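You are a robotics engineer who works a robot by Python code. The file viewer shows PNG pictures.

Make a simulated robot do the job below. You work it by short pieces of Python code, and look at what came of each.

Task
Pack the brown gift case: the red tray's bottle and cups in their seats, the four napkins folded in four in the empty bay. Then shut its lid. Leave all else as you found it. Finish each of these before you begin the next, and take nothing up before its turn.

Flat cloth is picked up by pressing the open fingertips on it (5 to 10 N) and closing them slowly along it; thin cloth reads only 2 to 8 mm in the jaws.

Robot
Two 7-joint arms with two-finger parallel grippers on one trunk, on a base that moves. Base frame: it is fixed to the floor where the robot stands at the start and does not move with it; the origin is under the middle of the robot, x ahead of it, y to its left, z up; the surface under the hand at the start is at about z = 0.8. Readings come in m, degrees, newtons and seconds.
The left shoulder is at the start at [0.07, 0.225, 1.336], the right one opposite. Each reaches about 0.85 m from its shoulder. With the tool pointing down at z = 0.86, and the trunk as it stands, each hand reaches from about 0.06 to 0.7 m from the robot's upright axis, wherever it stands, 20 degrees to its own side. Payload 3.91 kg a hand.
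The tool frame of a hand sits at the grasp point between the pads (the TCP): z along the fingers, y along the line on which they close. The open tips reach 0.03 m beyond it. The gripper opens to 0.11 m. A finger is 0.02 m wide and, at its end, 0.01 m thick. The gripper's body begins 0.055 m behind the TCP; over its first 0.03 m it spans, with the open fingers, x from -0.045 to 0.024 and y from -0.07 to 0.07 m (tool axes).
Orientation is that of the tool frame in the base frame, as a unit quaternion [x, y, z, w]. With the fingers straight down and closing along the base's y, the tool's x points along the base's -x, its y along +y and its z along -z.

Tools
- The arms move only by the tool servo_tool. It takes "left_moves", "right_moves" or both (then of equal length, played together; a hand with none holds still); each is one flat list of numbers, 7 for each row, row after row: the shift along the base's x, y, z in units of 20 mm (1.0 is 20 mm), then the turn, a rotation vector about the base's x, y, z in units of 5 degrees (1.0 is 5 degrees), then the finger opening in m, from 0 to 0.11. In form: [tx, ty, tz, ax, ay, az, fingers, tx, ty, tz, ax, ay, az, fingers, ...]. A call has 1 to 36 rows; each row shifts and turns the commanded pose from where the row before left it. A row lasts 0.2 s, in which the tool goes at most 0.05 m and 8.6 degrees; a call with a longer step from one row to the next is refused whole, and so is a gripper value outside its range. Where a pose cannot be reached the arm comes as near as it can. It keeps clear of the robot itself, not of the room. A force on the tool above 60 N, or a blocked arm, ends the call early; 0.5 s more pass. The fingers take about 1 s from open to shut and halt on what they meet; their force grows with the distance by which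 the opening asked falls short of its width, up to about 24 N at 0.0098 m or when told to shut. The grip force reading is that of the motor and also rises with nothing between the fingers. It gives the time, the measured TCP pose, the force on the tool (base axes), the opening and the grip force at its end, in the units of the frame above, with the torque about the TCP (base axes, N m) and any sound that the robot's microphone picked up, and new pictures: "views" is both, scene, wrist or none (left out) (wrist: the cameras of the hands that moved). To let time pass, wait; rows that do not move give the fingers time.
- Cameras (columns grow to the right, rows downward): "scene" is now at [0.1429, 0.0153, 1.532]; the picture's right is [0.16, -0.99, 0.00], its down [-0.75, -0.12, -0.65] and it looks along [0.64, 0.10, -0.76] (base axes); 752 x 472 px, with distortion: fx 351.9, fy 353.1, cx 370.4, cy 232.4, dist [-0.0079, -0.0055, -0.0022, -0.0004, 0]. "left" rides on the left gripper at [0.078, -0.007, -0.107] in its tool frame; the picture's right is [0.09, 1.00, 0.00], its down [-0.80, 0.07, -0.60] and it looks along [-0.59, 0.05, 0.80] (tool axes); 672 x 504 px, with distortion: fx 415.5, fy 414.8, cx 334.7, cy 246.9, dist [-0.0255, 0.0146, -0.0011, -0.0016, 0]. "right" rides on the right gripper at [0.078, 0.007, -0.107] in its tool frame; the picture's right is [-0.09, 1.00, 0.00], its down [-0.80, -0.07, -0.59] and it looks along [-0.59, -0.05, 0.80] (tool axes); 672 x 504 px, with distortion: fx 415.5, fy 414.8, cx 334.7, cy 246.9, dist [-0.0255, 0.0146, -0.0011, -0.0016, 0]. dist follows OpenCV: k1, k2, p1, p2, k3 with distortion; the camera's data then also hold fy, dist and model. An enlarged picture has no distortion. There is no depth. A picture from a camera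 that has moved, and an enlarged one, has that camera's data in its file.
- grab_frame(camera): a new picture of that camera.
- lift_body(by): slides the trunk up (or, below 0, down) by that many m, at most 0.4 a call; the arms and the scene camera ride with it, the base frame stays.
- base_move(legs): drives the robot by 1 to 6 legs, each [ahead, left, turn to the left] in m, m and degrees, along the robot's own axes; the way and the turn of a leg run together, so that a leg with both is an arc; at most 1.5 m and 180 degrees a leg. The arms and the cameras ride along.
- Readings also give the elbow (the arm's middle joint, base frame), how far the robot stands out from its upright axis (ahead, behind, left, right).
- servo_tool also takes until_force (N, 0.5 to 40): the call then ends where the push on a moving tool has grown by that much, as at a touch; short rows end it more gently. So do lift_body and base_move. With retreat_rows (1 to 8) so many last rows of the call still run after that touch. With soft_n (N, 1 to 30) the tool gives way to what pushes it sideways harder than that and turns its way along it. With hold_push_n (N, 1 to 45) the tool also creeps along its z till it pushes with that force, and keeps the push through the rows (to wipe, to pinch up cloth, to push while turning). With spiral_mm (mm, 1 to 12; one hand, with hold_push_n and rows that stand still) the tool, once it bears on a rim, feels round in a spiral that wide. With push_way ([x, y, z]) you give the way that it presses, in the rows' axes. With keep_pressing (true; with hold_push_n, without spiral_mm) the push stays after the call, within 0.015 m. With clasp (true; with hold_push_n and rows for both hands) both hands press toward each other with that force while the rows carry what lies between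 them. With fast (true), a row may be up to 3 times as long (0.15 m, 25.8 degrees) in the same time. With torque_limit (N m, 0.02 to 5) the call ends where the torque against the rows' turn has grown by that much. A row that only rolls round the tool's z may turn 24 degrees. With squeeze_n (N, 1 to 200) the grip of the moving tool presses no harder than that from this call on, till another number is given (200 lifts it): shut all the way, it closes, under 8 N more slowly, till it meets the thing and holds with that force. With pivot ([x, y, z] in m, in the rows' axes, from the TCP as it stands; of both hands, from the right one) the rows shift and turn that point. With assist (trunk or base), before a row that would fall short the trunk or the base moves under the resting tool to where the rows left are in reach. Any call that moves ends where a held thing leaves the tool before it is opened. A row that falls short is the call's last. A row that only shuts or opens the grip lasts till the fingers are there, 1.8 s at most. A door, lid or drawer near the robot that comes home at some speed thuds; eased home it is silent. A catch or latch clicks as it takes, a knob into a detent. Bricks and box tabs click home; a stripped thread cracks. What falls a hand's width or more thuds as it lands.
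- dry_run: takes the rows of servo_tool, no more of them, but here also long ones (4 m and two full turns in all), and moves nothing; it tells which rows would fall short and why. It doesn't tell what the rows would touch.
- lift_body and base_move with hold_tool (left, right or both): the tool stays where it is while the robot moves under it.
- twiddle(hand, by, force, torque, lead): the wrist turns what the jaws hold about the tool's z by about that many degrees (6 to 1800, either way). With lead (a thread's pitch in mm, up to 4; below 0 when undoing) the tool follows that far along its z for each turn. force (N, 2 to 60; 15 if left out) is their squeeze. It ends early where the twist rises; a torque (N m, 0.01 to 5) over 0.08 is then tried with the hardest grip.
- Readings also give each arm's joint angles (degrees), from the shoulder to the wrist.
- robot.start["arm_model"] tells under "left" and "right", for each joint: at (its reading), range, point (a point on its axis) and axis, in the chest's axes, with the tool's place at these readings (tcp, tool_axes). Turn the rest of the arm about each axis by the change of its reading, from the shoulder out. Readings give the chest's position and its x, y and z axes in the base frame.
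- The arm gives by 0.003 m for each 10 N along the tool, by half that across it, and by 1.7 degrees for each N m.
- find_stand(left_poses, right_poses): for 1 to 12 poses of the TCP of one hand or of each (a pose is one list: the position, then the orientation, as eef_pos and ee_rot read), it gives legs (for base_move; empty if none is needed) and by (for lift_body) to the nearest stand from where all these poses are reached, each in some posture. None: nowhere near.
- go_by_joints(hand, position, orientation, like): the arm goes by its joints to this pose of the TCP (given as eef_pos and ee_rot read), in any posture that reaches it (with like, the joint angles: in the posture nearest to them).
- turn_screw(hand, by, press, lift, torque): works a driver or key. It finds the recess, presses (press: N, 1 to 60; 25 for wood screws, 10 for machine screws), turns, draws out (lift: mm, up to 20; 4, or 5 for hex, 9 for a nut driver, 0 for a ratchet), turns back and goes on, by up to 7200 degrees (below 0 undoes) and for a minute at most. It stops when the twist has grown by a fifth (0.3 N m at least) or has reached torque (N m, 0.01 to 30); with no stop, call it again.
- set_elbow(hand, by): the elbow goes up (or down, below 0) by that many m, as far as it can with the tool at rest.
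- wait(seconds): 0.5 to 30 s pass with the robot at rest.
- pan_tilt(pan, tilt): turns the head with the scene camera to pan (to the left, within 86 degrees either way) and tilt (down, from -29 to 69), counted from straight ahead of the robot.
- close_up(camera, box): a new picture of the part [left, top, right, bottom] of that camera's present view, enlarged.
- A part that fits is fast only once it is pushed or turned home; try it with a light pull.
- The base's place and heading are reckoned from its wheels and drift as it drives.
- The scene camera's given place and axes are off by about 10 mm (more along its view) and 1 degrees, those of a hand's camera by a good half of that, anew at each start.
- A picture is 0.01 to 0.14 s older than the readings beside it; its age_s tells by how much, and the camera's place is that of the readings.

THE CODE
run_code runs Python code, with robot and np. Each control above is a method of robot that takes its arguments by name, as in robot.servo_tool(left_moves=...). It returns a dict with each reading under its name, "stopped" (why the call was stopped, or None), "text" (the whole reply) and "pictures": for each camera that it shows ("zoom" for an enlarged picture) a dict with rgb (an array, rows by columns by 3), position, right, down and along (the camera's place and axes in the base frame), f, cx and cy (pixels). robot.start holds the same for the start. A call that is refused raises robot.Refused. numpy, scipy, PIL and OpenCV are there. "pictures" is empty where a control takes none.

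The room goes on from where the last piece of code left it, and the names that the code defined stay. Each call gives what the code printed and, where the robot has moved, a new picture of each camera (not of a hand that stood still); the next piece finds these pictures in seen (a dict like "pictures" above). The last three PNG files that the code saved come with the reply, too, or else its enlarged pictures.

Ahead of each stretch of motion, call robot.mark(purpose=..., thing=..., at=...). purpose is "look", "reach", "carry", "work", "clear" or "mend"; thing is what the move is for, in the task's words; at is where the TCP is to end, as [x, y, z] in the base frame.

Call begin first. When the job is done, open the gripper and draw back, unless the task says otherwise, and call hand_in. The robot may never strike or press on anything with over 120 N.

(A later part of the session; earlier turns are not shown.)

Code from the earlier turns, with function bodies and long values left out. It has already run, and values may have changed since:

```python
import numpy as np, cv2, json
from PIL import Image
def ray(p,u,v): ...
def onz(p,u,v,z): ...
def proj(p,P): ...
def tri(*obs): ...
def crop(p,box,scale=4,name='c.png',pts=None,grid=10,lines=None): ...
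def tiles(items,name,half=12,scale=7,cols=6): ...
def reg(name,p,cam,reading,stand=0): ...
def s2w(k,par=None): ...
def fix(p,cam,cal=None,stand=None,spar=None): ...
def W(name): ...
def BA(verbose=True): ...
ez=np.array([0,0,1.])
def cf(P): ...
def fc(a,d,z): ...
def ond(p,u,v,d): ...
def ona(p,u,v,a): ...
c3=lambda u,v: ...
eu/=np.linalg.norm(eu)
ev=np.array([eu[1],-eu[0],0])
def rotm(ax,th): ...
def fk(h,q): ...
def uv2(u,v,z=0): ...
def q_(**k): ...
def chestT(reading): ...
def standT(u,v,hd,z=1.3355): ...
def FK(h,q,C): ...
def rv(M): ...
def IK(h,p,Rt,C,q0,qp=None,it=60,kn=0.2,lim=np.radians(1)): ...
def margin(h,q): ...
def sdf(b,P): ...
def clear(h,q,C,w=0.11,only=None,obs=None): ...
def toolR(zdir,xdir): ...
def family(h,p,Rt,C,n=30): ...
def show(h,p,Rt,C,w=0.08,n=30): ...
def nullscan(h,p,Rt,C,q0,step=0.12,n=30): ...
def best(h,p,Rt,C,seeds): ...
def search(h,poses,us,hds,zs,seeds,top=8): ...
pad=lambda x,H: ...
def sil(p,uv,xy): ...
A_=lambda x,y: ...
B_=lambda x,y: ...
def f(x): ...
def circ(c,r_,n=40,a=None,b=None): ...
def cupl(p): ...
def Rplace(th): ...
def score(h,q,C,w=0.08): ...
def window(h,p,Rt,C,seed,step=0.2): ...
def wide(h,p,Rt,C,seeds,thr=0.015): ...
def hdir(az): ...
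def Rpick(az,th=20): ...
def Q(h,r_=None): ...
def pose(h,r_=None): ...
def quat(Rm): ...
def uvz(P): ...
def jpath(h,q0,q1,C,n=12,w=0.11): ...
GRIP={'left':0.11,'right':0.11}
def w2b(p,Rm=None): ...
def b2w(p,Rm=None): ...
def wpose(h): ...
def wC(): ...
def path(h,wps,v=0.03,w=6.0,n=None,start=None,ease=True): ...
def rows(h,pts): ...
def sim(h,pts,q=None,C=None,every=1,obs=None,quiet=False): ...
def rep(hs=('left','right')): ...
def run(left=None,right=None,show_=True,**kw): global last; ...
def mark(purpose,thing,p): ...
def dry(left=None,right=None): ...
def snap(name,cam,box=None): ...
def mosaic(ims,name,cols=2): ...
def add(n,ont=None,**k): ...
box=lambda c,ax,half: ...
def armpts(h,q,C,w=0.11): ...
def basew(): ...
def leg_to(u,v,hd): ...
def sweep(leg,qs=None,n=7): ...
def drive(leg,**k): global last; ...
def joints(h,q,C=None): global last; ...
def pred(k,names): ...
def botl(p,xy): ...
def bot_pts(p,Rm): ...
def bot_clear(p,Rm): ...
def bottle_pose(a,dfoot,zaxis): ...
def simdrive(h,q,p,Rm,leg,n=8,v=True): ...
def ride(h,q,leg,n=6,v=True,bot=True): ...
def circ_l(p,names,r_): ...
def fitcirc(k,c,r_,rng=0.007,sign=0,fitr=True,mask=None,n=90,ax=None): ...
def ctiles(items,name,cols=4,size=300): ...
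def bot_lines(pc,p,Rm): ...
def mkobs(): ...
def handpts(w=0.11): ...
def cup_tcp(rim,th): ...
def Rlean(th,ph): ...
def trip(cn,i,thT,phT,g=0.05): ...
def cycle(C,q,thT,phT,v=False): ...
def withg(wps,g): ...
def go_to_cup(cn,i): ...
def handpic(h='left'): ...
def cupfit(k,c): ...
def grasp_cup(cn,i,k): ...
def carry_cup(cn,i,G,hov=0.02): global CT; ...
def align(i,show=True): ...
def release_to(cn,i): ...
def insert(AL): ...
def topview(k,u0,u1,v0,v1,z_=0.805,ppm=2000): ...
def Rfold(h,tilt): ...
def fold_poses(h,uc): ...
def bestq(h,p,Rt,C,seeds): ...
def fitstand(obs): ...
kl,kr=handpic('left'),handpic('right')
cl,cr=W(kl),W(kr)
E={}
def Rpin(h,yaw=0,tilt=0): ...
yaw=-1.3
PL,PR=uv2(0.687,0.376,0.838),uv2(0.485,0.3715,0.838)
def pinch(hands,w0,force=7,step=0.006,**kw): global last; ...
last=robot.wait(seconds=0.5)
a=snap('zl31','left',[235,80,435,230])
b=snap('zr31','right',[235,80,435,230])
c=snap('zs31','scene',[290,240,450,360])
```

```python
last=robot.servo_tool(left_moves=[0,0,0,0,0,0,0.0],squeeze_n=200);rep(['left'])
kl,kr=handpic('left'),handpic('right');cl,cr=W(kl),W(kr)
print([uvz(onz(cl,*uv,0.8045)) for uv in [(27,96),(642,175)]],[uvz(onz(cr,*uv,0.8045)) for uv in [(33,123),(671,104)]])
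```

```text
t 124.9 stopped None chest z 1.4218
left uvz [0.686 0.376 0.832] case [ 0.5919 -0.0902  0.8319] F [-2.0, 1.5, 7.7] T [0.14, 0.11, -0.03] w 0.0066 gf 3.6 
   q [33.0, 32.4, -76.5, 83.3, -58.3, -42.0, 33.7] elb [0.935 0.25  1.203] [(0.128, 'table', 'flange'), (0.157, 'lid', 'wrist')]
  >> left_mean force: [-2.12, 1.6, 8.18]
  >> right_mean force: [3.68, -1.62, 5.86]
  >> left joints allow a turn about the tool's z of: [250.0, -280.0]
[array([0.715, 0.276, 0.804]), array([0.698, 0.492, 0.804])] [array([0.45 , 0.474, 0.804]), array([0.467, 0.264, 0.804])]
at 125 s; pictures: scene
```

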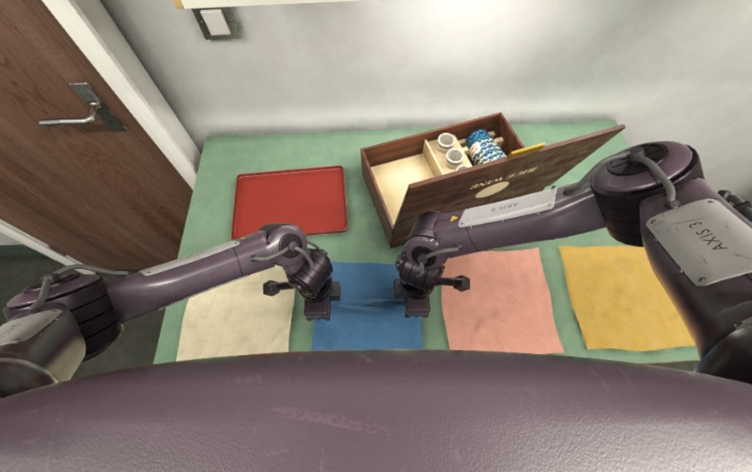

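```python
def pinch(hands,w0,force=7,step=0.008,still=4,**kw):
    global last
    gs=[w0]*still+list(np.arange(w0-step,0.0135,-step))+[0.0,0.0]
    rws=[x for g in gs for x in [0,0,0,0,0,0,float(g)]]
    last=robot.servo_tool(**{h+'_moves':rws for h in hands},hold_push_n=force,**kw)
    for h in hands: GRIP[h]=0.0
    rep(hands)
p,Rm=wpose('left');GRIP['left']=0.0
mark('mend','blue napkin',p+0.008*ev)
run(left=[(p+0.007*ez,Rm,0.0),(p+0.007*ez+0.004*ev,Rm,0.031),(p+0.007*ez+0.008*ev,Rm,0.031),(p+0.007*ez+0.008*ev,Rm,0.031),(p+0.004*ez+0.008*ev,Rm,0.031)])
kl=handpic('left');Image.fromarray(W(kl)['rgb']).save('a.png')
```

```text
t 126.4 stopped None chest z 1.4217
left uvz [0.686 0.384 0.834] case [ 0.5901 -0.0818  0.8337] F [-0.7, 0.0, 0.3] T [0.13, -0.12, -0.04] w 0.0304 gf 0.1 
   q [33.7, 32.0, -76.0, 82.4, -59.1, -41.5, 33.4] elb [0.933 0.253 1.204] [(0.13, 'table', 'flange'), (0.153, 'lid', 'wrist')]
  >> left joints allow a turn about the tool's z of: [250.0, -280.0]
   err mm [ 0.7  0.3 -2.2] deg [0. 0. 0.]
at 126 s; pictures: scene, left, a.png
```

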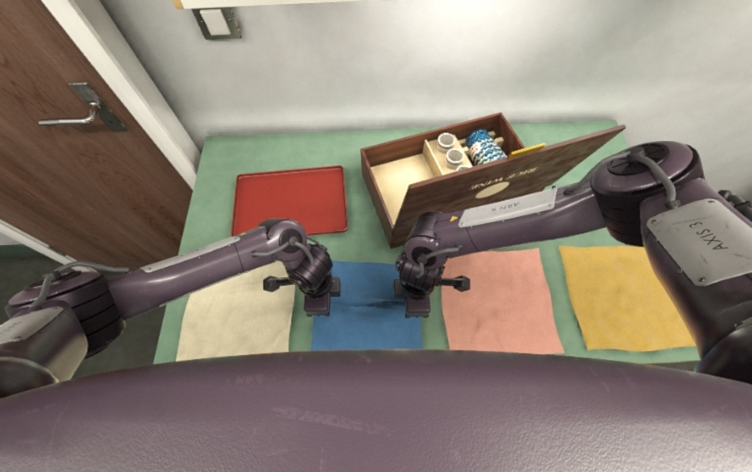

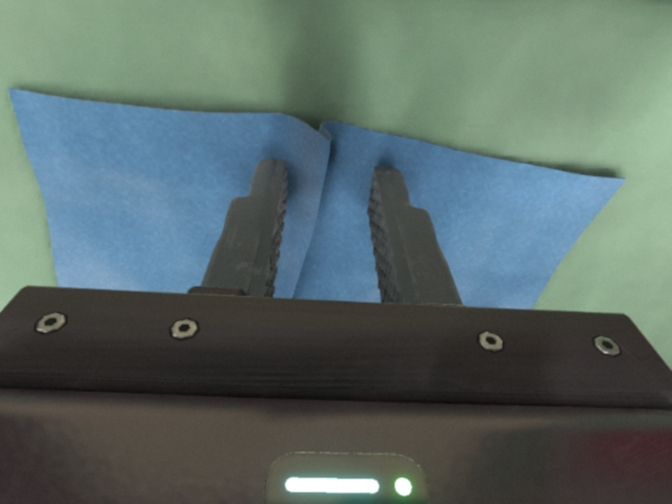

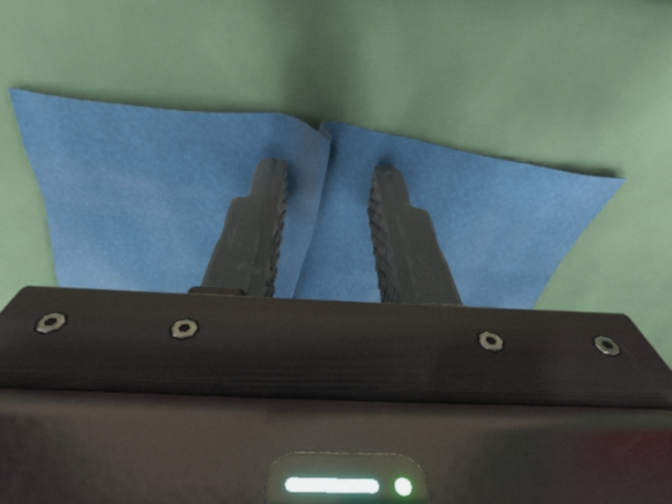

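```python
mark('mend','blue napkin',wpose('left')[0]-0.002*ez)
pinch(['left'],0.031,force=8)
kl=handpic('left');a=snap('zl32','left',[235,80,435,230]);c=snap('zs32','scene',[290,240,450,360]);mosaic([a,c],'a.png')
```

```text
t 129.8 stopped None chest z 1.4218
left uvz [0.685 0.385 0.832] case [ 0.5892 -0.0813  0.8319] F [0.2, 0.4, 6.5] T [0.28, -0.14, -0.03] w 0.0024 gf 19.3 
   q [33.6, 31.8, -76.3, 82.1, -58.3, -41.9, 32.8] elb [0.932 0.254 1.204] [(0.128, 'table', 'flange'), (0.153, 'lid', 'wrist')]
  >> left_mean force: [-0.62, 0.27, 7.56]
  >> right_mean force: [3.3, -1.44, 5.99]
  >> left joints allow a turn about the tool's z of: [250.0, -280.0]
cell 752 506
at 130 s; pictures: scene, left, a.png
```

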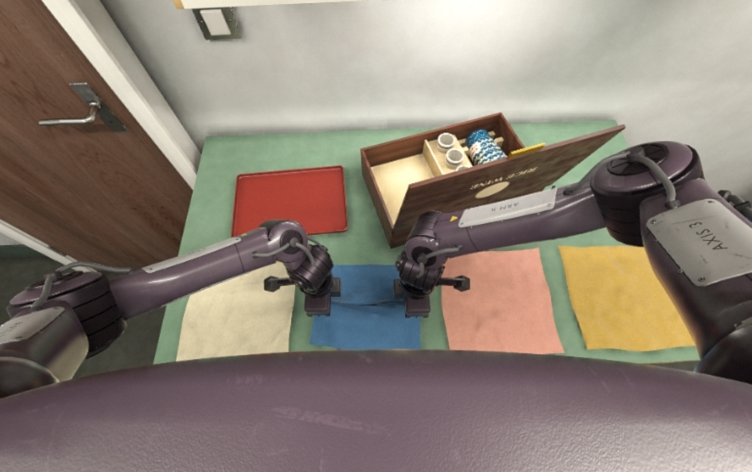

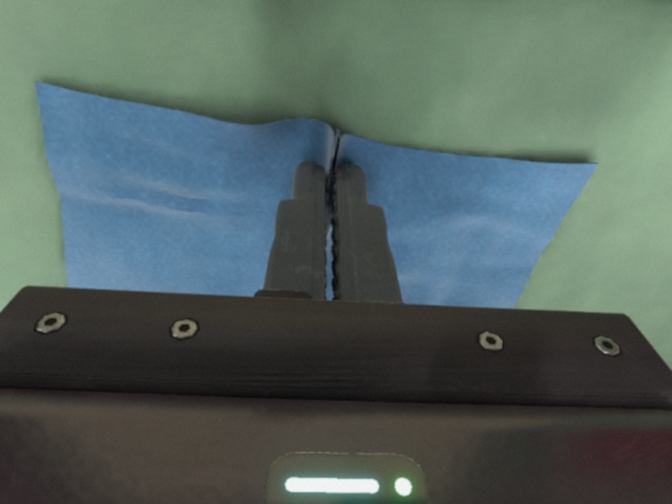

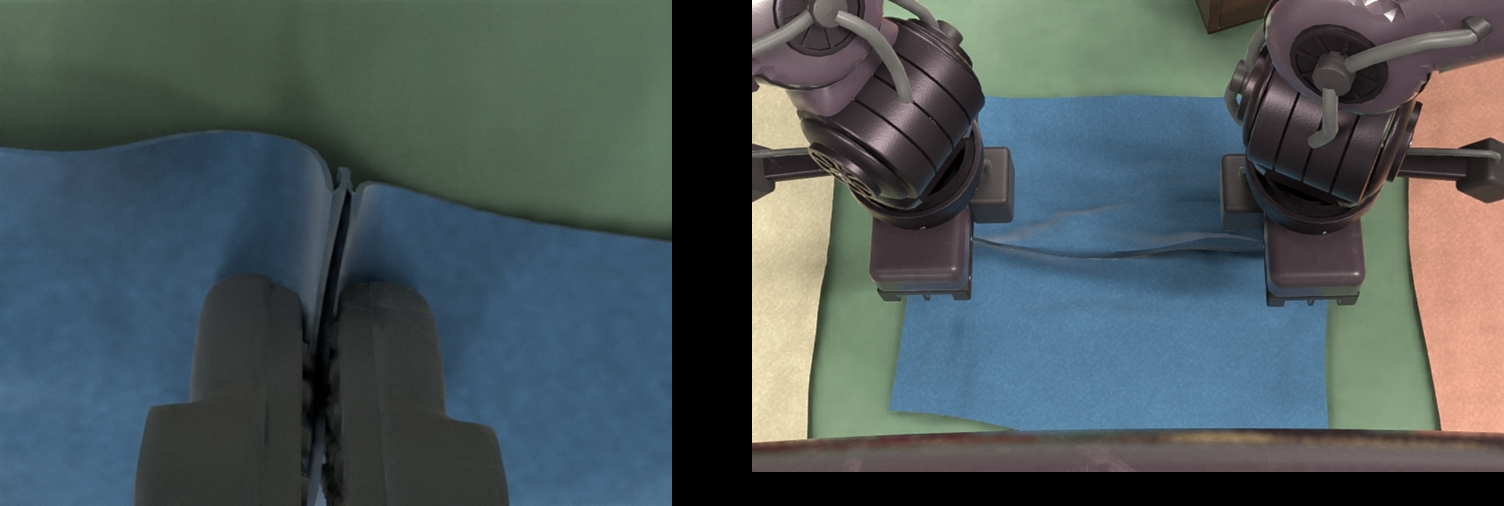

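```python
cl=W(kl);print([uvz(onz(cl,*uv,0.8045)) for uv in [(36,82),(598,164)]])
pl,Rl=wpose('left');pr,Rr=wpose('right');GRIP['left']=GRIP['right']=0.0
TL,TR=uv2(0.686,0.385,0.95),uv2(0.483,0.383,0.95)
L=path('left',[(TL,Rpin('left',0,8),0)],n=10);Rp=path('right',[(TR,Rpin('right',0,8),0)],n=10)
print(sim('left',L,quiet=True)[1],sim('right',Rp,every=3)[1],dry(L,Rp))
mark('work','blue napkin',TL)
run(L,Rp)
c=snap('zs33','scene',[280,230,460,365])
```

```text
[array([0.72 , 0.291, 0.804]), array([0.701, 0.484, 0.804])]
0 [0.484 0.373 0.837] [  65   16 -124   82  -47  -19   65] e0.000 elb [0.271 0.337 1.29 ] (0.036, 'lid', 'wrist') (0.003, 'table', 'hand')
3 [0.484 0.377 0.876] [  70   19 -123   91  -50  -22   68] e0.000 elb [0.254 0.342 1.313] (0.031, 'lid', 'wrist') (0.042, 'table', 'hand')
6 [0.483 0.38  0.919] [  75   22 -121   99  -54  -25   72] e0.000 elb [0.24  0.346 1.338] (0.042, 'lid', 'wrist') (0.056, 'lid', 'hand')
9 [0.483 0.383 0.95 ] [  78   24 -119  104  -57  -26   75] e0.000 elb [0.231 0.347 1.355] (0.053, 'lid', 'wrist') (0.051, 'lid', 'hand')
(0.003, 'table', 'hand') (0.003, 'table', 'hand') every row is in reach
t 132.4 stopped None chest z 1.4216
left uvz [0.687 0.384 0.948] case [ 0.5911 -0.0814  0.9478] F [-0.3, -1.7, -1.6] T [0.17, 0.03, -0.05] w 0.0024 gf 20.0 
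   q [38.0, 40.1, -71.5, 106.8, -76.1, -47.8, 55.3] elb [0.968 0.258 1.235] [(0.162, 'lid', 'wrist'), (0.216, 'shelf', 'wrist')]
right uvz [0.483 0.382 0.948] case [ 0.3953 -0.1392  0.9478] F [0.0, 0.8, 0.0] T [-0.12, -0.02, -0.02] w 0.0018 gf 24.2 
   q [77.7, 24.1, -119.3, 105.2, -57.0, -27.0, 75.3] elb [0.229 0.347 1.353] [(0.057, 'lid', 'wrist'), (0.117, 'tab', 'fore')]
  >> left joints allow a turn about the tool's z of: [260.0, -120.0]
  >> right joints allow a turn about the tool's z of: [110.0, -260.0]
   err mm [-0.   1.4 -2.2] deg [-0.2  0.4  0.2]
   err mm [-1.1  0.6 -2.2] deg [0.3 0.3 0.1]
at 133 s; pictures: scene, right, left, 212_zoom.png
```

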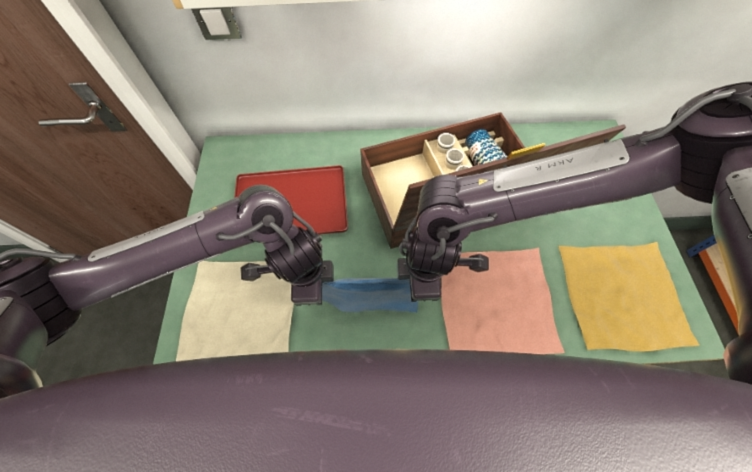

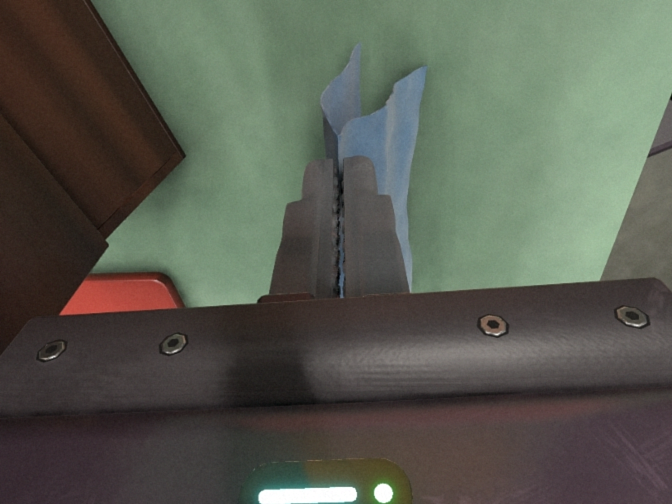

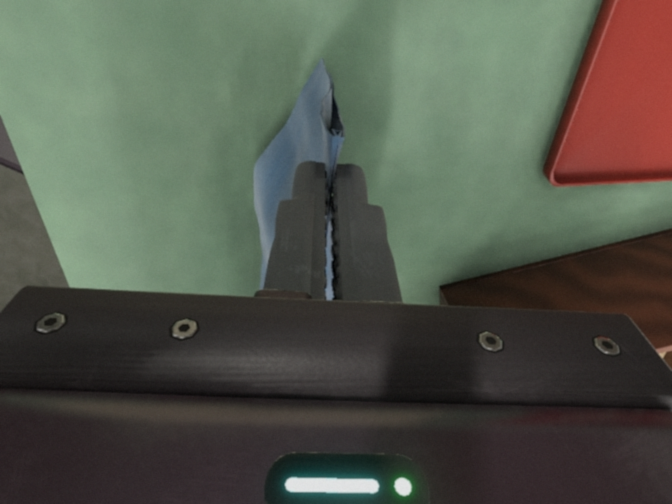

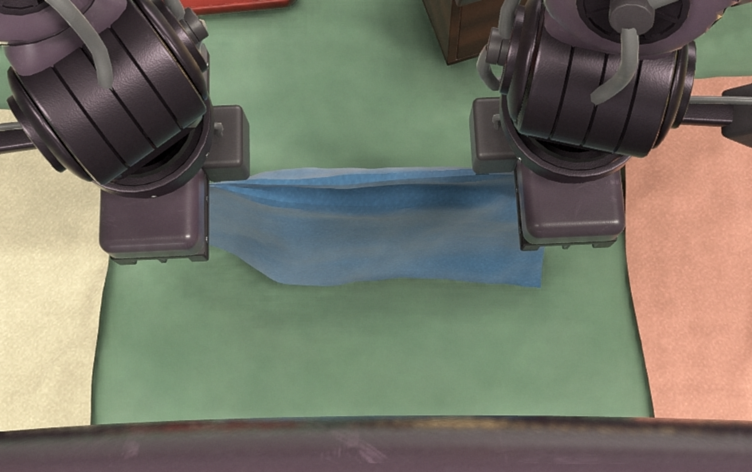

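```python
def tipT(u,v,z_,Rm): return uv2(u,v,z_)-0.03*Rm[:,2]
def lay1(h,u):
    out=[]
    for v,z_,t in ((0.352,0.897,14),(0.305,0.856,21),(0.266,0.819,25)):
        Rm=Rpin(h,0,t);out.append((tipT(u,v,z_,Rm),Rm,0))
    return path(h,out,n=16)
L=lay1('left',0.686);Rp=lay1('right',0.483)
print(sim('left',L,every=5)[1],sim('right',Rp,every=5)[1],dry(L,Rp))
mark('work','blue napkin',L[-1][0])
run(L,Rp)
c=snap('zs34','scene',[280,250,460,365])
```

```text
0 [0.687 0.38  0.946] [ 38  40 -72 107 -75 -48  54] e0.000 elb [0.969 0.256 1.235] (0.163, 'lid', 'wrist') (0.111, 'table', 'hand')
5 [0.686 0.333 0.917] [ 32  46 -82 113 -50 -61  42] e0.000 elb [0.992 0.227 1.234] (0.207, 'lid', 'flange') (0.083, 'table', 'hand')
10 [0.686 0.289 0.879] [  40   45 -111  113   -8  -65   24] e0.000 elb [0.99  0.245 1.247] (0.164, 'table', 'flange') (0.045, 'table', 'hand')
15 [0.686 0.253 0.846] [  46   36 -132  107   14  -67   22] e0.000 elb [0.952 0.274 1.236] (0.129, 'table', 'flange') (0.012, 'table', 'hand')
0 [0.483 0.378 0.946] [  77   24 -120  105  -56  -28   75] e0.000 elb [0.229 0.346 1.35 ] (0.057, 'lid', 'wrist') (0.057, 'lid', 'hand')
5 [0.483 0.332 0.916] [  72   23 -126  109  -50  -45   78] e0.000 elb [0.235 0.34  1.322] (0.103, 'lid', 'wrist') (0.082, 'table', 'hand')
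10 [0.483 0.288 0.879] [  66   19 -134  108  -39  -58   76] e0.000 elb [0.253 0.333 1.29 ] (0.154, 'lid', 'fore') (0.045, 'table', 'hand')
15 [0.483 0.253 0.846] [  61   13 -142  104  -29  -64   76] e0.000 elb [0.281 0.326 1.264] (0.129, 'table', 'flange') (0.012, 'table', 'hand')
(0.012, 'table', 'hand') (0.012, 'table', 'hand') every row is in reach
t 137.1 stopped None chest z 1.4214
left uvz [0.685 0.254 0.846] case [ 0.6246 -0.2079  0.8465] F [-1.8, -1.5, 0.3] T [0.28, -0.3, 0.08] w 0.0024 gf 19.7 
   q [46.8, 34.7, -133.5, 107.6, 13.3, -68.2, 24.4] elb [0.948 0.28  1.237] [(0.131, 'table', 'flange'), (0.292, 'shelf', 'upper')]
right uvz [0.483 0.253 0.846] case [ 0.4297 -0.2631  0.846 ] F [0.3, -0.2, -0.6] T [-0.06, -0.03, 0.06] w 0.0018 gf 24.2 
   q [59.7, 14.6, -140.9, 104.3, -26.4, -66.1, 72.5] elb [0.273 0.322 1.26 ] [(0.13, 'table', 'flange'), (0.16, 'tab', 'upper')]
  >> left joints allow a turn about the tool's z of: [250.0, -270.0]
  >> right joints allow a turn about the tool's z of: [280.0, -260.0]
   err mm [-0.  -0.7  0.3] deg [ 0.2 -0.2  0.1]
   err mm [-0.3 -0.1 -0.2] deg [-0.1 -0.3 -0.1]
at 137 s; pictures: scene, right, left, 216_zoom.png
```

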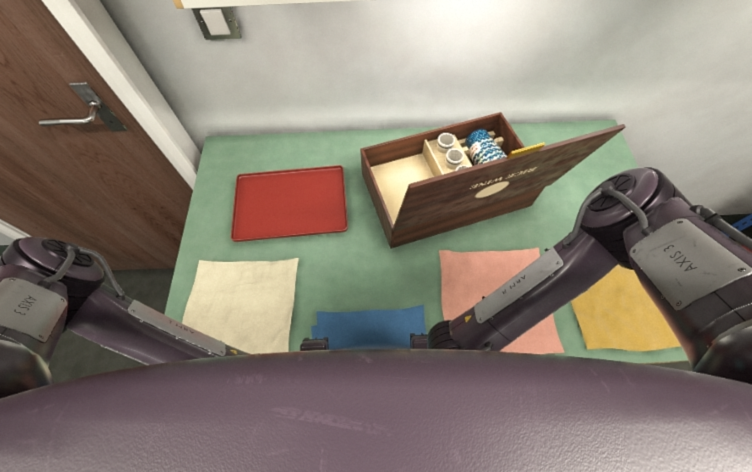

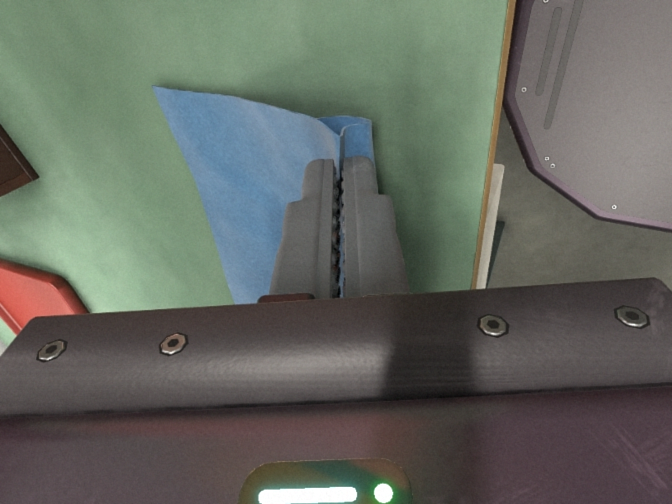

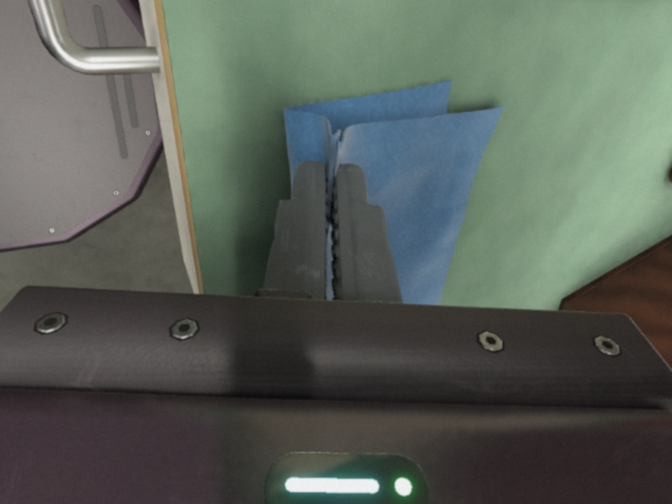

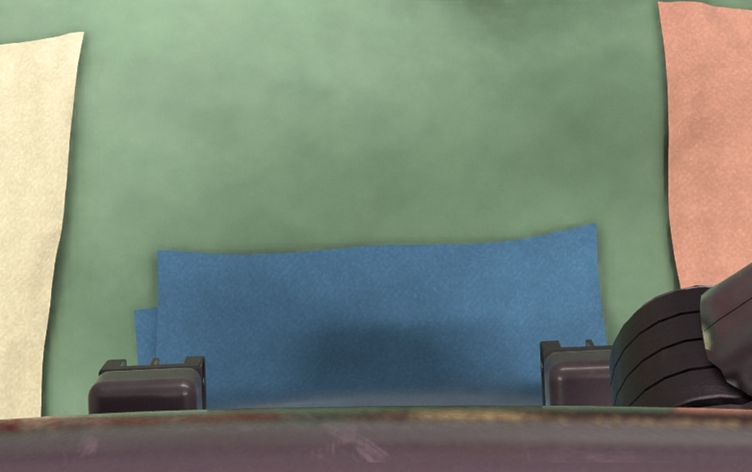

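```python
def tips(h,u,wl,yaw=0):
    out=[]
    for v,z_,t in wl:
        Rm=Rpin(h,yaw,t);out.append((tipT(u,v,z_,Rm),Rm,0))
    return out
up=[(0.30,0.88,25),(0.345,0.925,25),(0.44,0.925,25)]
L=path('left',tips('left',0.686,up),n=13);Rp=path('right',tips('right',0.483,up),n=13)
ql,w1=sim('left',L,quiet=True);qr,w2=sim('right',Rp,every=4);print(w1,w2,dry(L,Rp))
mark('mend','blue napkin',L[-1][0])
if min(w1[0],w2[0])>0.01: run(L,Rp)
c=snap('zs35','scene',[280,200,460,335])
```

```text
0 [0.483 0.256 0.854] [  60   16 -139  105  -28  -66   72] e0.000 elb [0.267 0.321 1.264] (0.136, 'table', 'flange') (0.02, 'table', 'hand')
4 [0.483 0.296 0.92 ] [  63   26 -124  115  -45  -65   73] e0.000 elb [0.219 0.313 1.286] (0.156, 'lid', 'wrist') (0.086, 'table', 'hand')
8 [0.483 0.359 0.952] [  67   30 -115  113  -54  -57   71] e0.000 elb [0.204 0.316 1.307] (0.109, 'lid', 'wrist') (0.096, 'lid', 'hand')
12 [0.483 0.427 0.952] [  70   28 -114  105  -50  -48   64] e0.000 elb [0.209 0.326 1.323] (0.06, 'lid', 'wrist') (0.032, 'lid', 'hand')
(0.02, 'table', 'hand') (0.02, 'table', 'hand') every row is in reach
t 140.2 stopped None chest z 1.4216
left uvz [0.686 0.426 0.952] case [ 0.5786 -0.0413  0.9516] F [-2.2, -0.2, -0.4] T [0.01, -0.34, -0.03] w 0.0024 gf 19.6 
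   q [29.1, 45.0, -69.3, 110.9, -43.3, -63.5, 26.6] elb [0.99  0.221 1.228] [(0.161, 'lid', 'flange'), (0.235, 'table', 'flange')]
right uvz [0.483 0.427 0.952] case [ 0.3827 -0.0953  0.9523] F [-0.8, 0.9, -0.1] T [-0.25, 0.04, -0.13] w 0.0018 gf 24.2 
   q [70.8, 28.7, -114.2, 105.6, -49.8, -48.4, 64.8] elb [0.208 0.328 1.325] [(0.064, 'lid', 'wrist'), (0.112, 'tab', 'fore')]
  >> left joints allow a turn about the tool's z of: [260.0, -280.0]
  >> right joints allow a turn about the tool's z of: [290.0, -260.0]
   err mm [-0.8  0.5 -0.6] deg [ 0.2 -0.2  0. ]
   err mm [-0.1 -0.1  0.1] deg [ 0.1 -0.  -0. ]
at 141 s; pictures: scene, right, left, 220_zoom.png
```

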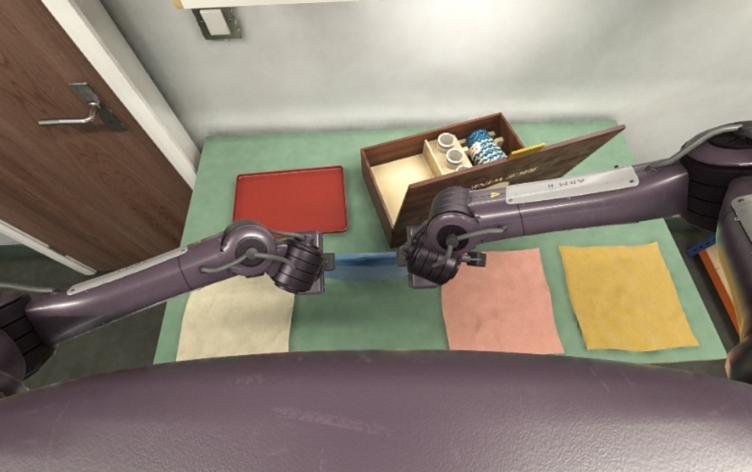

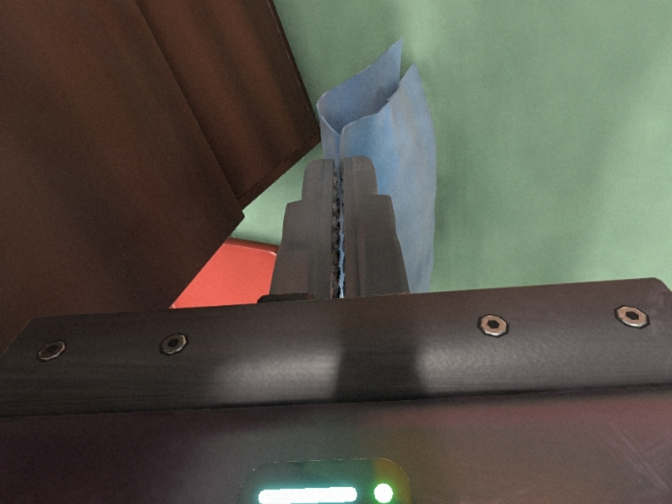

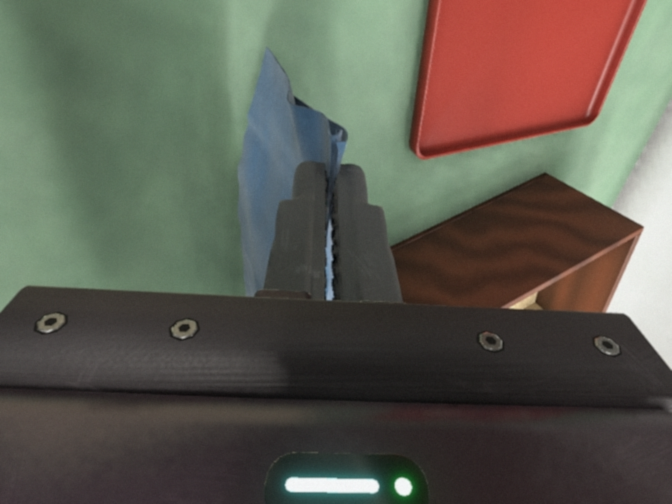

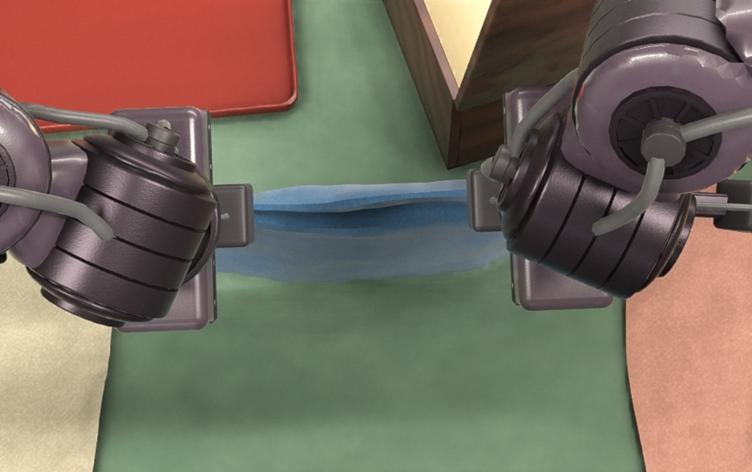

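```python
dn=[(0.415,0.898,25),(0.365,0.876,25),(0.315,0.850,25),(0.268,0.819,25)]
L=path('left',tips('left',0.686,dn),n=17);Rp=path('right',tips('right',0.483,dn),n=17)
print(sim('left',L,quiet=True)[1],sim('right',Rp,quiet=True)[1],dry(L,Rp))
mark('work','blue napkin',L[-1][0])
run(L,Rp)
c=snap('zs36','scene',[280,250,460,365])
```

```text
(0.012, 'table', 'hand') (0.012, 'table', 'hand') every row is in reach
t 144.5 stopped None chest z 1.4214
left uvz [0.686 0.256 0.846] case [ 0.6242 -0.2056  0.8465] F [-0.7, -1.7, -0.2] T [0.34, -0.22, 0.06] w 0.0024 gf 19.1 
   q [38.7, 39.2, -125.7, 107.1, 23.1, -65.9, 8.5] elb [0.967 0.247 1.225] [(0.131, 'table', 'flange'), (0.298, 'lid', 'flange')]
right uvz [0.483 0.256 0.846] case [ 0.4294 -0.2606  0.8463] F [-0.5, 0.1, 0.3] T [-0.22, -0.02, 0.02] w 0.0018 gf 24.3 
   q [57.7, 18.7, -138.2, 104.6, -21.2, -66.4, 63.3] elb [0.253 0.311 1.255] [(0.13, 'table', 'flange'), (0.172, 'tab', 'upper')]
  >> left joints allow a turn about the tool's z of: [250.0, -270.0]
  >> right joints allow a turn about the tool's z of: [280.0, -260.0]
   err mm [ 0.3 -0.6  0.3] deg [-0.2  0.3  0.1]
   err mm [0.3 0.  0.1] deg [-0.  -0.   0.1]
at 145 s; pictures: scene, right, left, 224_zoom.png
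```

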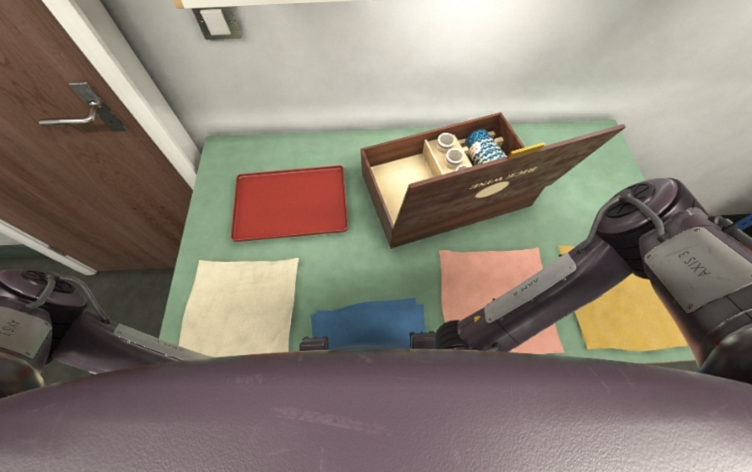

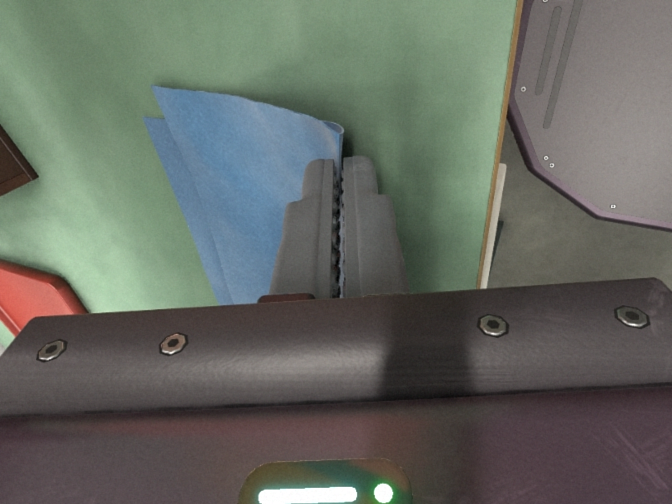

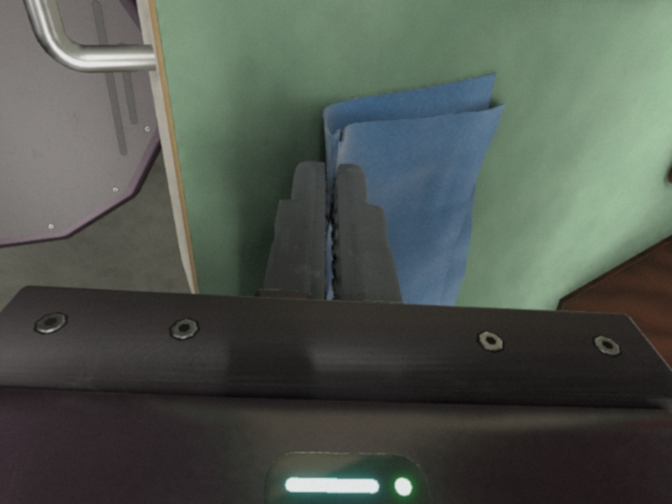

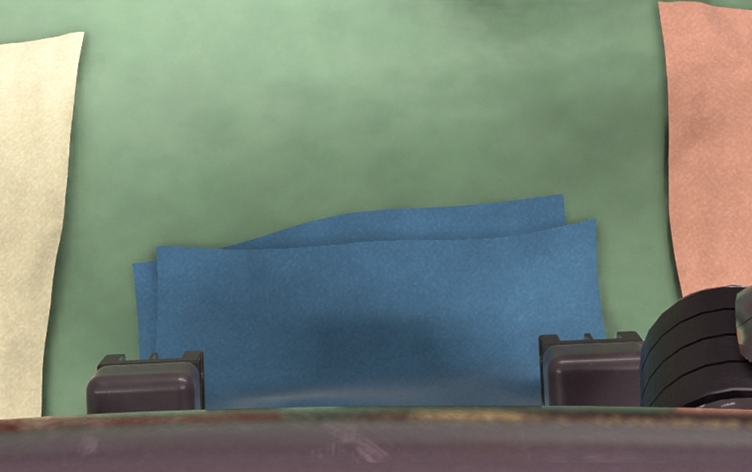

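```python
pl,Rl=wpose('left');pr,Rr=wpose('right')
def R2(yaw=0): return rotm([0,0,1],np.radians(yaw))@toolR(-ez,ev)
Rpark=toolR(-ez*np.cos(0.45)+eu*np.sin(0.45),-eu)
mark('clear','blue napkin',pl-0.04*Rl[:,2])
run([(pl,Rl,0.026)],[(pr,Rr,0.026)],show_=False)
H2=uv2(0.588,0.315,0.93)
L=path('left',[(pl-0.02*ev+0.035*ez,Rl,0.026),(H2,R2(),0.07)],n=18)
Rp=path('right',[(pr-0.02*ev+0.035*ez,Rr,0.026),(uv2(0.33,0.31,0.93),Rpark,0.05)],n=18)
print(sim('left',L,every=6)[1],sim('right',Rp,every=6)[1],dry(L,Rp))
mark('reach','blue napkin',H2-0.09*ez)
run(L,Rp)
```

```text
0 [0.686 0.248 0.859] [  40   40 -127  110   24  -67    8] e0.000 elb [0.97  0.247 1.23 ] (0.143, 'table', 'flange') (0.019, 'table', 'hand')
6 [0.679 0.24  0.91 ] [  41   50 -114  122   -8  -65   -4] e0.000 elb [1.008 0.234 1.26 ] (0.198, 'table', 'flange') (0.069, 'table', 'hand')
12 [0.642 0.269 0.927] [ 39  38 -91 116 -64 -54  -1] e0.000 elb [0.96  0.259 1.23 ] (0.194, 'lid', 'wrist') (0.089, 'table', 'hand')
17 [0.588 0.315 0.93 ] [ 48  21 -89  99 -80 -41 -14] e0.000 elb [0.876 0.311 1.229] (0.09, 'lid', 'wrist') (0.077, 'lid', 'hand')
0 [0.483 0.252 0.852] [  58   20 -137  106  -23  -67   63] e0.000 elb [0.249 0.308 1.255] (0.135, 'table', 'flange') (0.013, 'table', 'hand')
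6 [0.474 0.239 0.9  ] [  68   26 -141  119  -19  -60   63] e0.000 elb [0.217 0.321 1.304] (0.187, 'table', 'flange') (0.06, 'table', 'hand')
12 [0.41  0.269 0.924] [  80   51 -146  122  -11  -28   42] e0.000 elb [0.114 0.261 1.372] (0.199, 'tab', 'wrist') (0.087, 'table', 'hand')
17 [0.33 0.31 0.93] [  88   63 -146  111  -19    3   34] e0.000 elb [0.078 0.211 1.4  ] (0.172, 'lid', 'wrist') (0.096, 'table', 'hand')
(0.019, 'table', 'hand') (0.013, 'table', 'hand') every row is in reach
t 150.1 stopped None chest z 1.4219
left uvz [0.587 0.315 0.93 ] case [ 0.5137 -0.1751  0.9298] F [0.6, -0.1, -0.6] T [0.02, 0.1, 0.05] w 0.0703 gf 0.0 
   q [54.4, 20.6, -97.7, 100.5, -74.7, -36.3, -10.5] elb [0.873 0.333 1.252] [(0.094, 'lid', 'wrist'), (0.226, 'table', 'flange')]
right uvz [0.33  0.311 0.929] case [ 0.267  -0.2488  0.9293] F [-0.6, 0.7, 0.5] T [-0.13, -0.12, 0.0] w 0.0493 gf 0.0 
   q [72.2, 69.9, -125.4, 111.1, -28.2, 0.1, 28.0] elb [0.066 0.176 1.375] [(0.176, 'lid', 'wrist'), (0.176, 'tab', 'wrist')]
  >> left joints allow a turn about the tool's z of: [190.0, -190.0]
  >> right joints allow a turn about the tool's z of: [150.0, -200.0]
   err mm [-0.1 -0.6 -0.2] deg [-0.1  0.2  0. ]
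   err mm [ 0.8 -0.3 -0.7] deg [ 0.1 -0.2 -0. ]
at 150 s; pictures: scene, right, left
```

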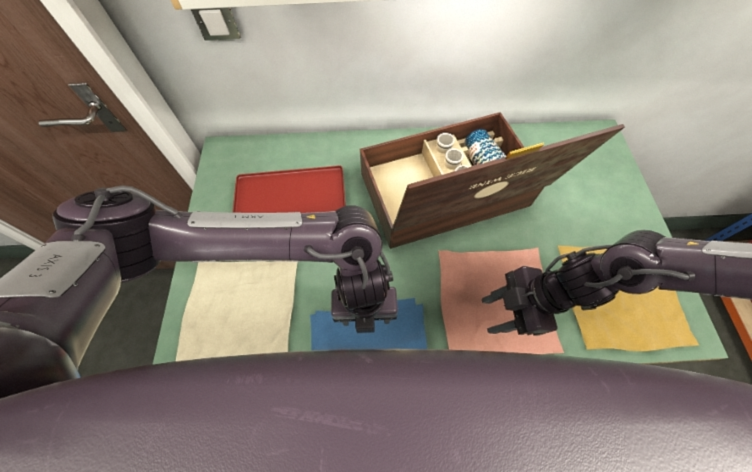

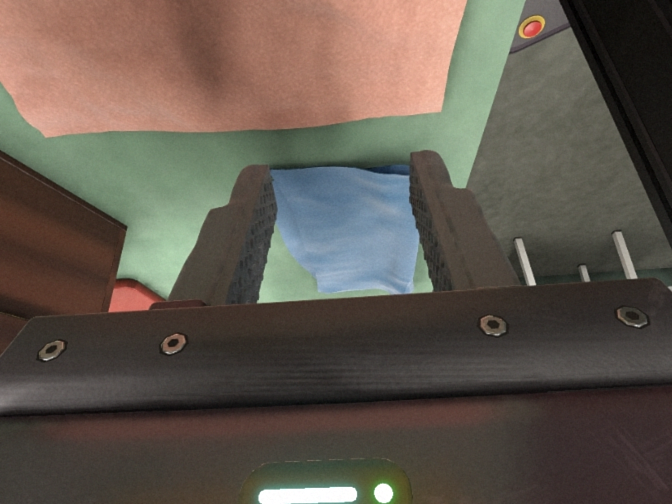

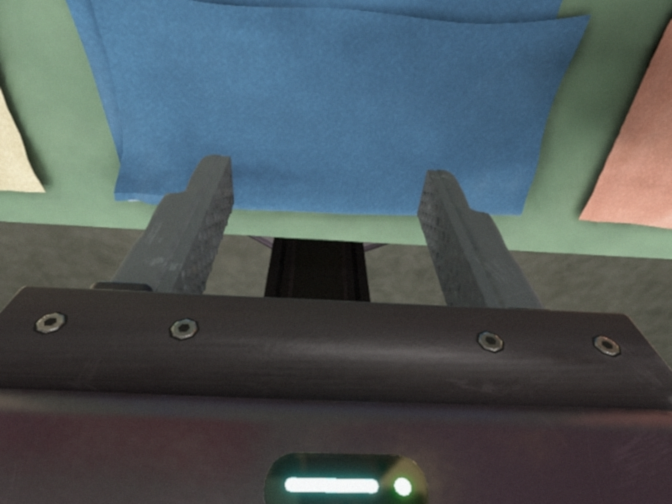

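```python
kl=handpic('left');snap('s37','scene');b=snap('zr37','right',[260,150,440,300])
mosaic([topview(kl,0.43,0.75,0.21,0.41,z_=0.806,ppm=2300),topview('s37',0.43,0.75,0.21,0.41,z_=0.806,ppm=2300),b],'a.png')
```

```text
cell 736 506
at 150 s; pictures: a.png
```

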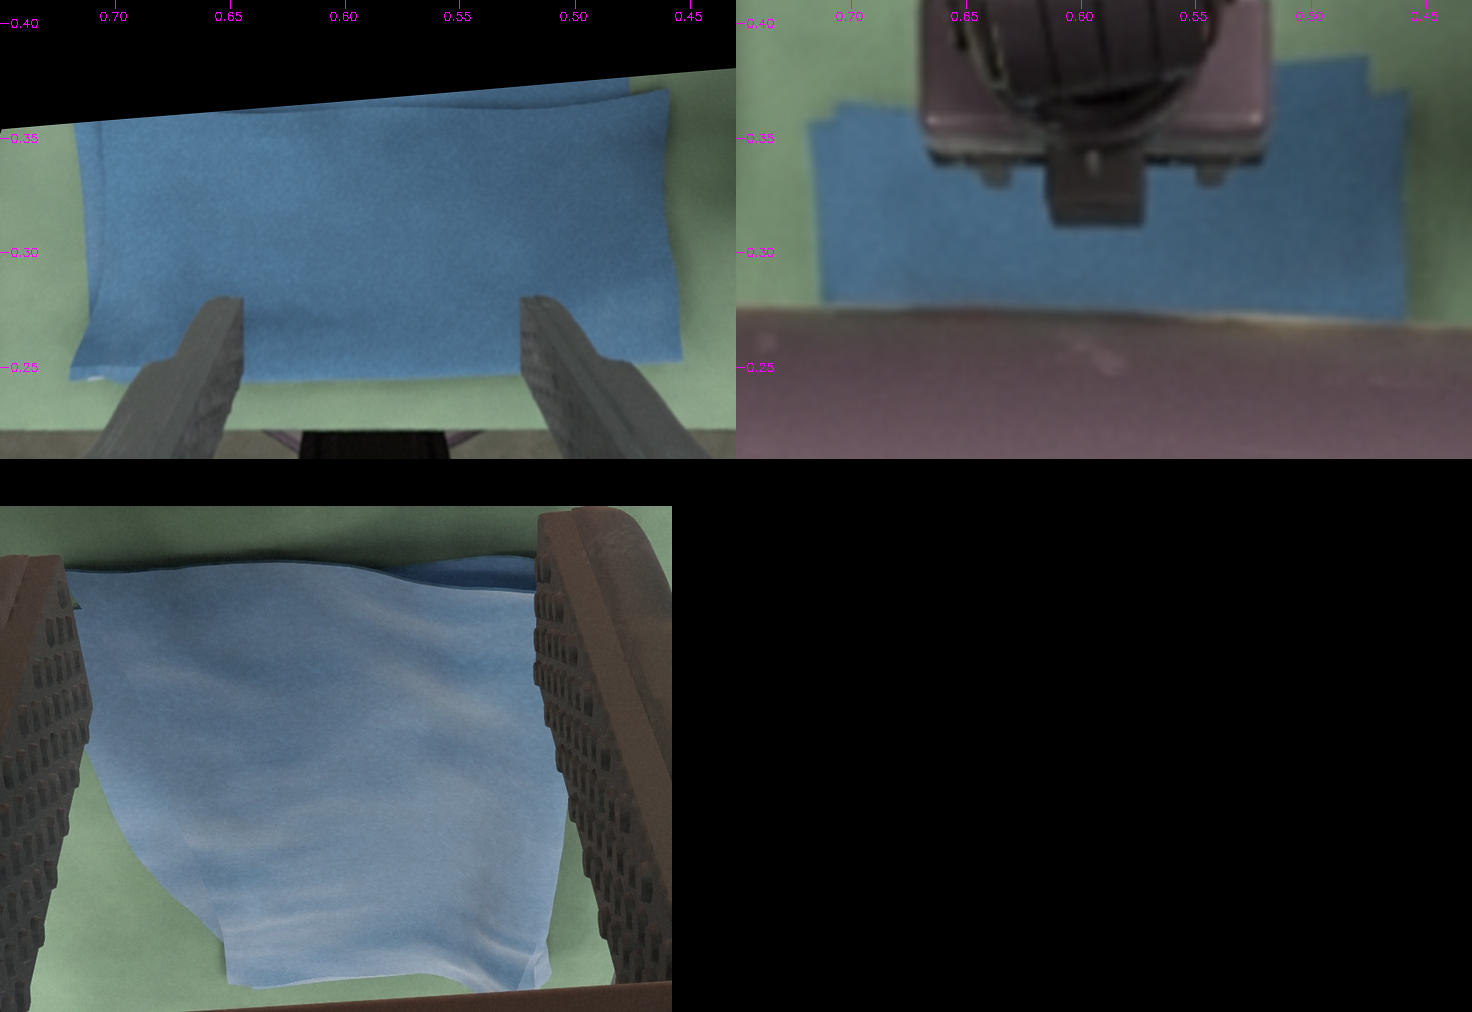

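```python
P2=uv2(0.587,0.304,0.839)
mark('reach','blue napkin',P2)
run(left=path('left',[(P2,R2(2),0.06)],v=0.018))
mark('work','blue napkin',P2-0.006*ez)
pinch(['left'],0.06,force=9,step=0.0075)
kl=handpic('left');snap('s38','scene');b=snap('zr38','right',[260,150,440,300]);a=snap('zl38','left',[200,40,470,242])
mosaic([a,topview('s38',0.43,0.75,0.21,0.41,z_=0.806,ppm=2300),b],'a.png')
```

```text
t 152.2 stopped None chest z 1.422
left uvz [0.587 0.304 0.839] case [ 0.5163 -0.186   0.839 ] F [-0.6, -0.5, 0.2] T [0.03, -0.11, 0.04] w 0.0612 gf 0.1 
   q [47.4, 17.4, -104.0, 86.0, -57.9, -38.4, -23.5] elb [0.858 0.312 1.221] [(0.111, 'lid', 'wrist'), (0.135, 'table', 'flange')]
  >> left joints allow a turn about the tool's z of: [180.0, -360.0]
   err mm [-0.1 -0.   0. ] deg [ 0.3 -0.1 -0.4]
t 160.5 stopped None chest z 1.422
left uvz [0.586 0.304 0.832] case [ 0.5154 -0.1859  0.8322] F [0.2, 0.7, 7.1] T [0.11, -0.19, 0.01] w 0.0053 gf 2.7 
   q [46.8, 16.9, -104.3, 84.5, -56.6, -38.2, -24.6] elb [0.856 0.309 1.218] [(0.113, 'lid', 'wrist'), (0.128, 'table', 'flange')]
  >> left_mean force: [-0.13, 0.41, 8.46]
  >> right_mean force: [-0.31, 0.72, 0.52]
  >> left joints allow a turn about the tool's z of: [180.0, -360.0]
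cell 736 506
at 161 s; pictures: scene, left, a.png
```

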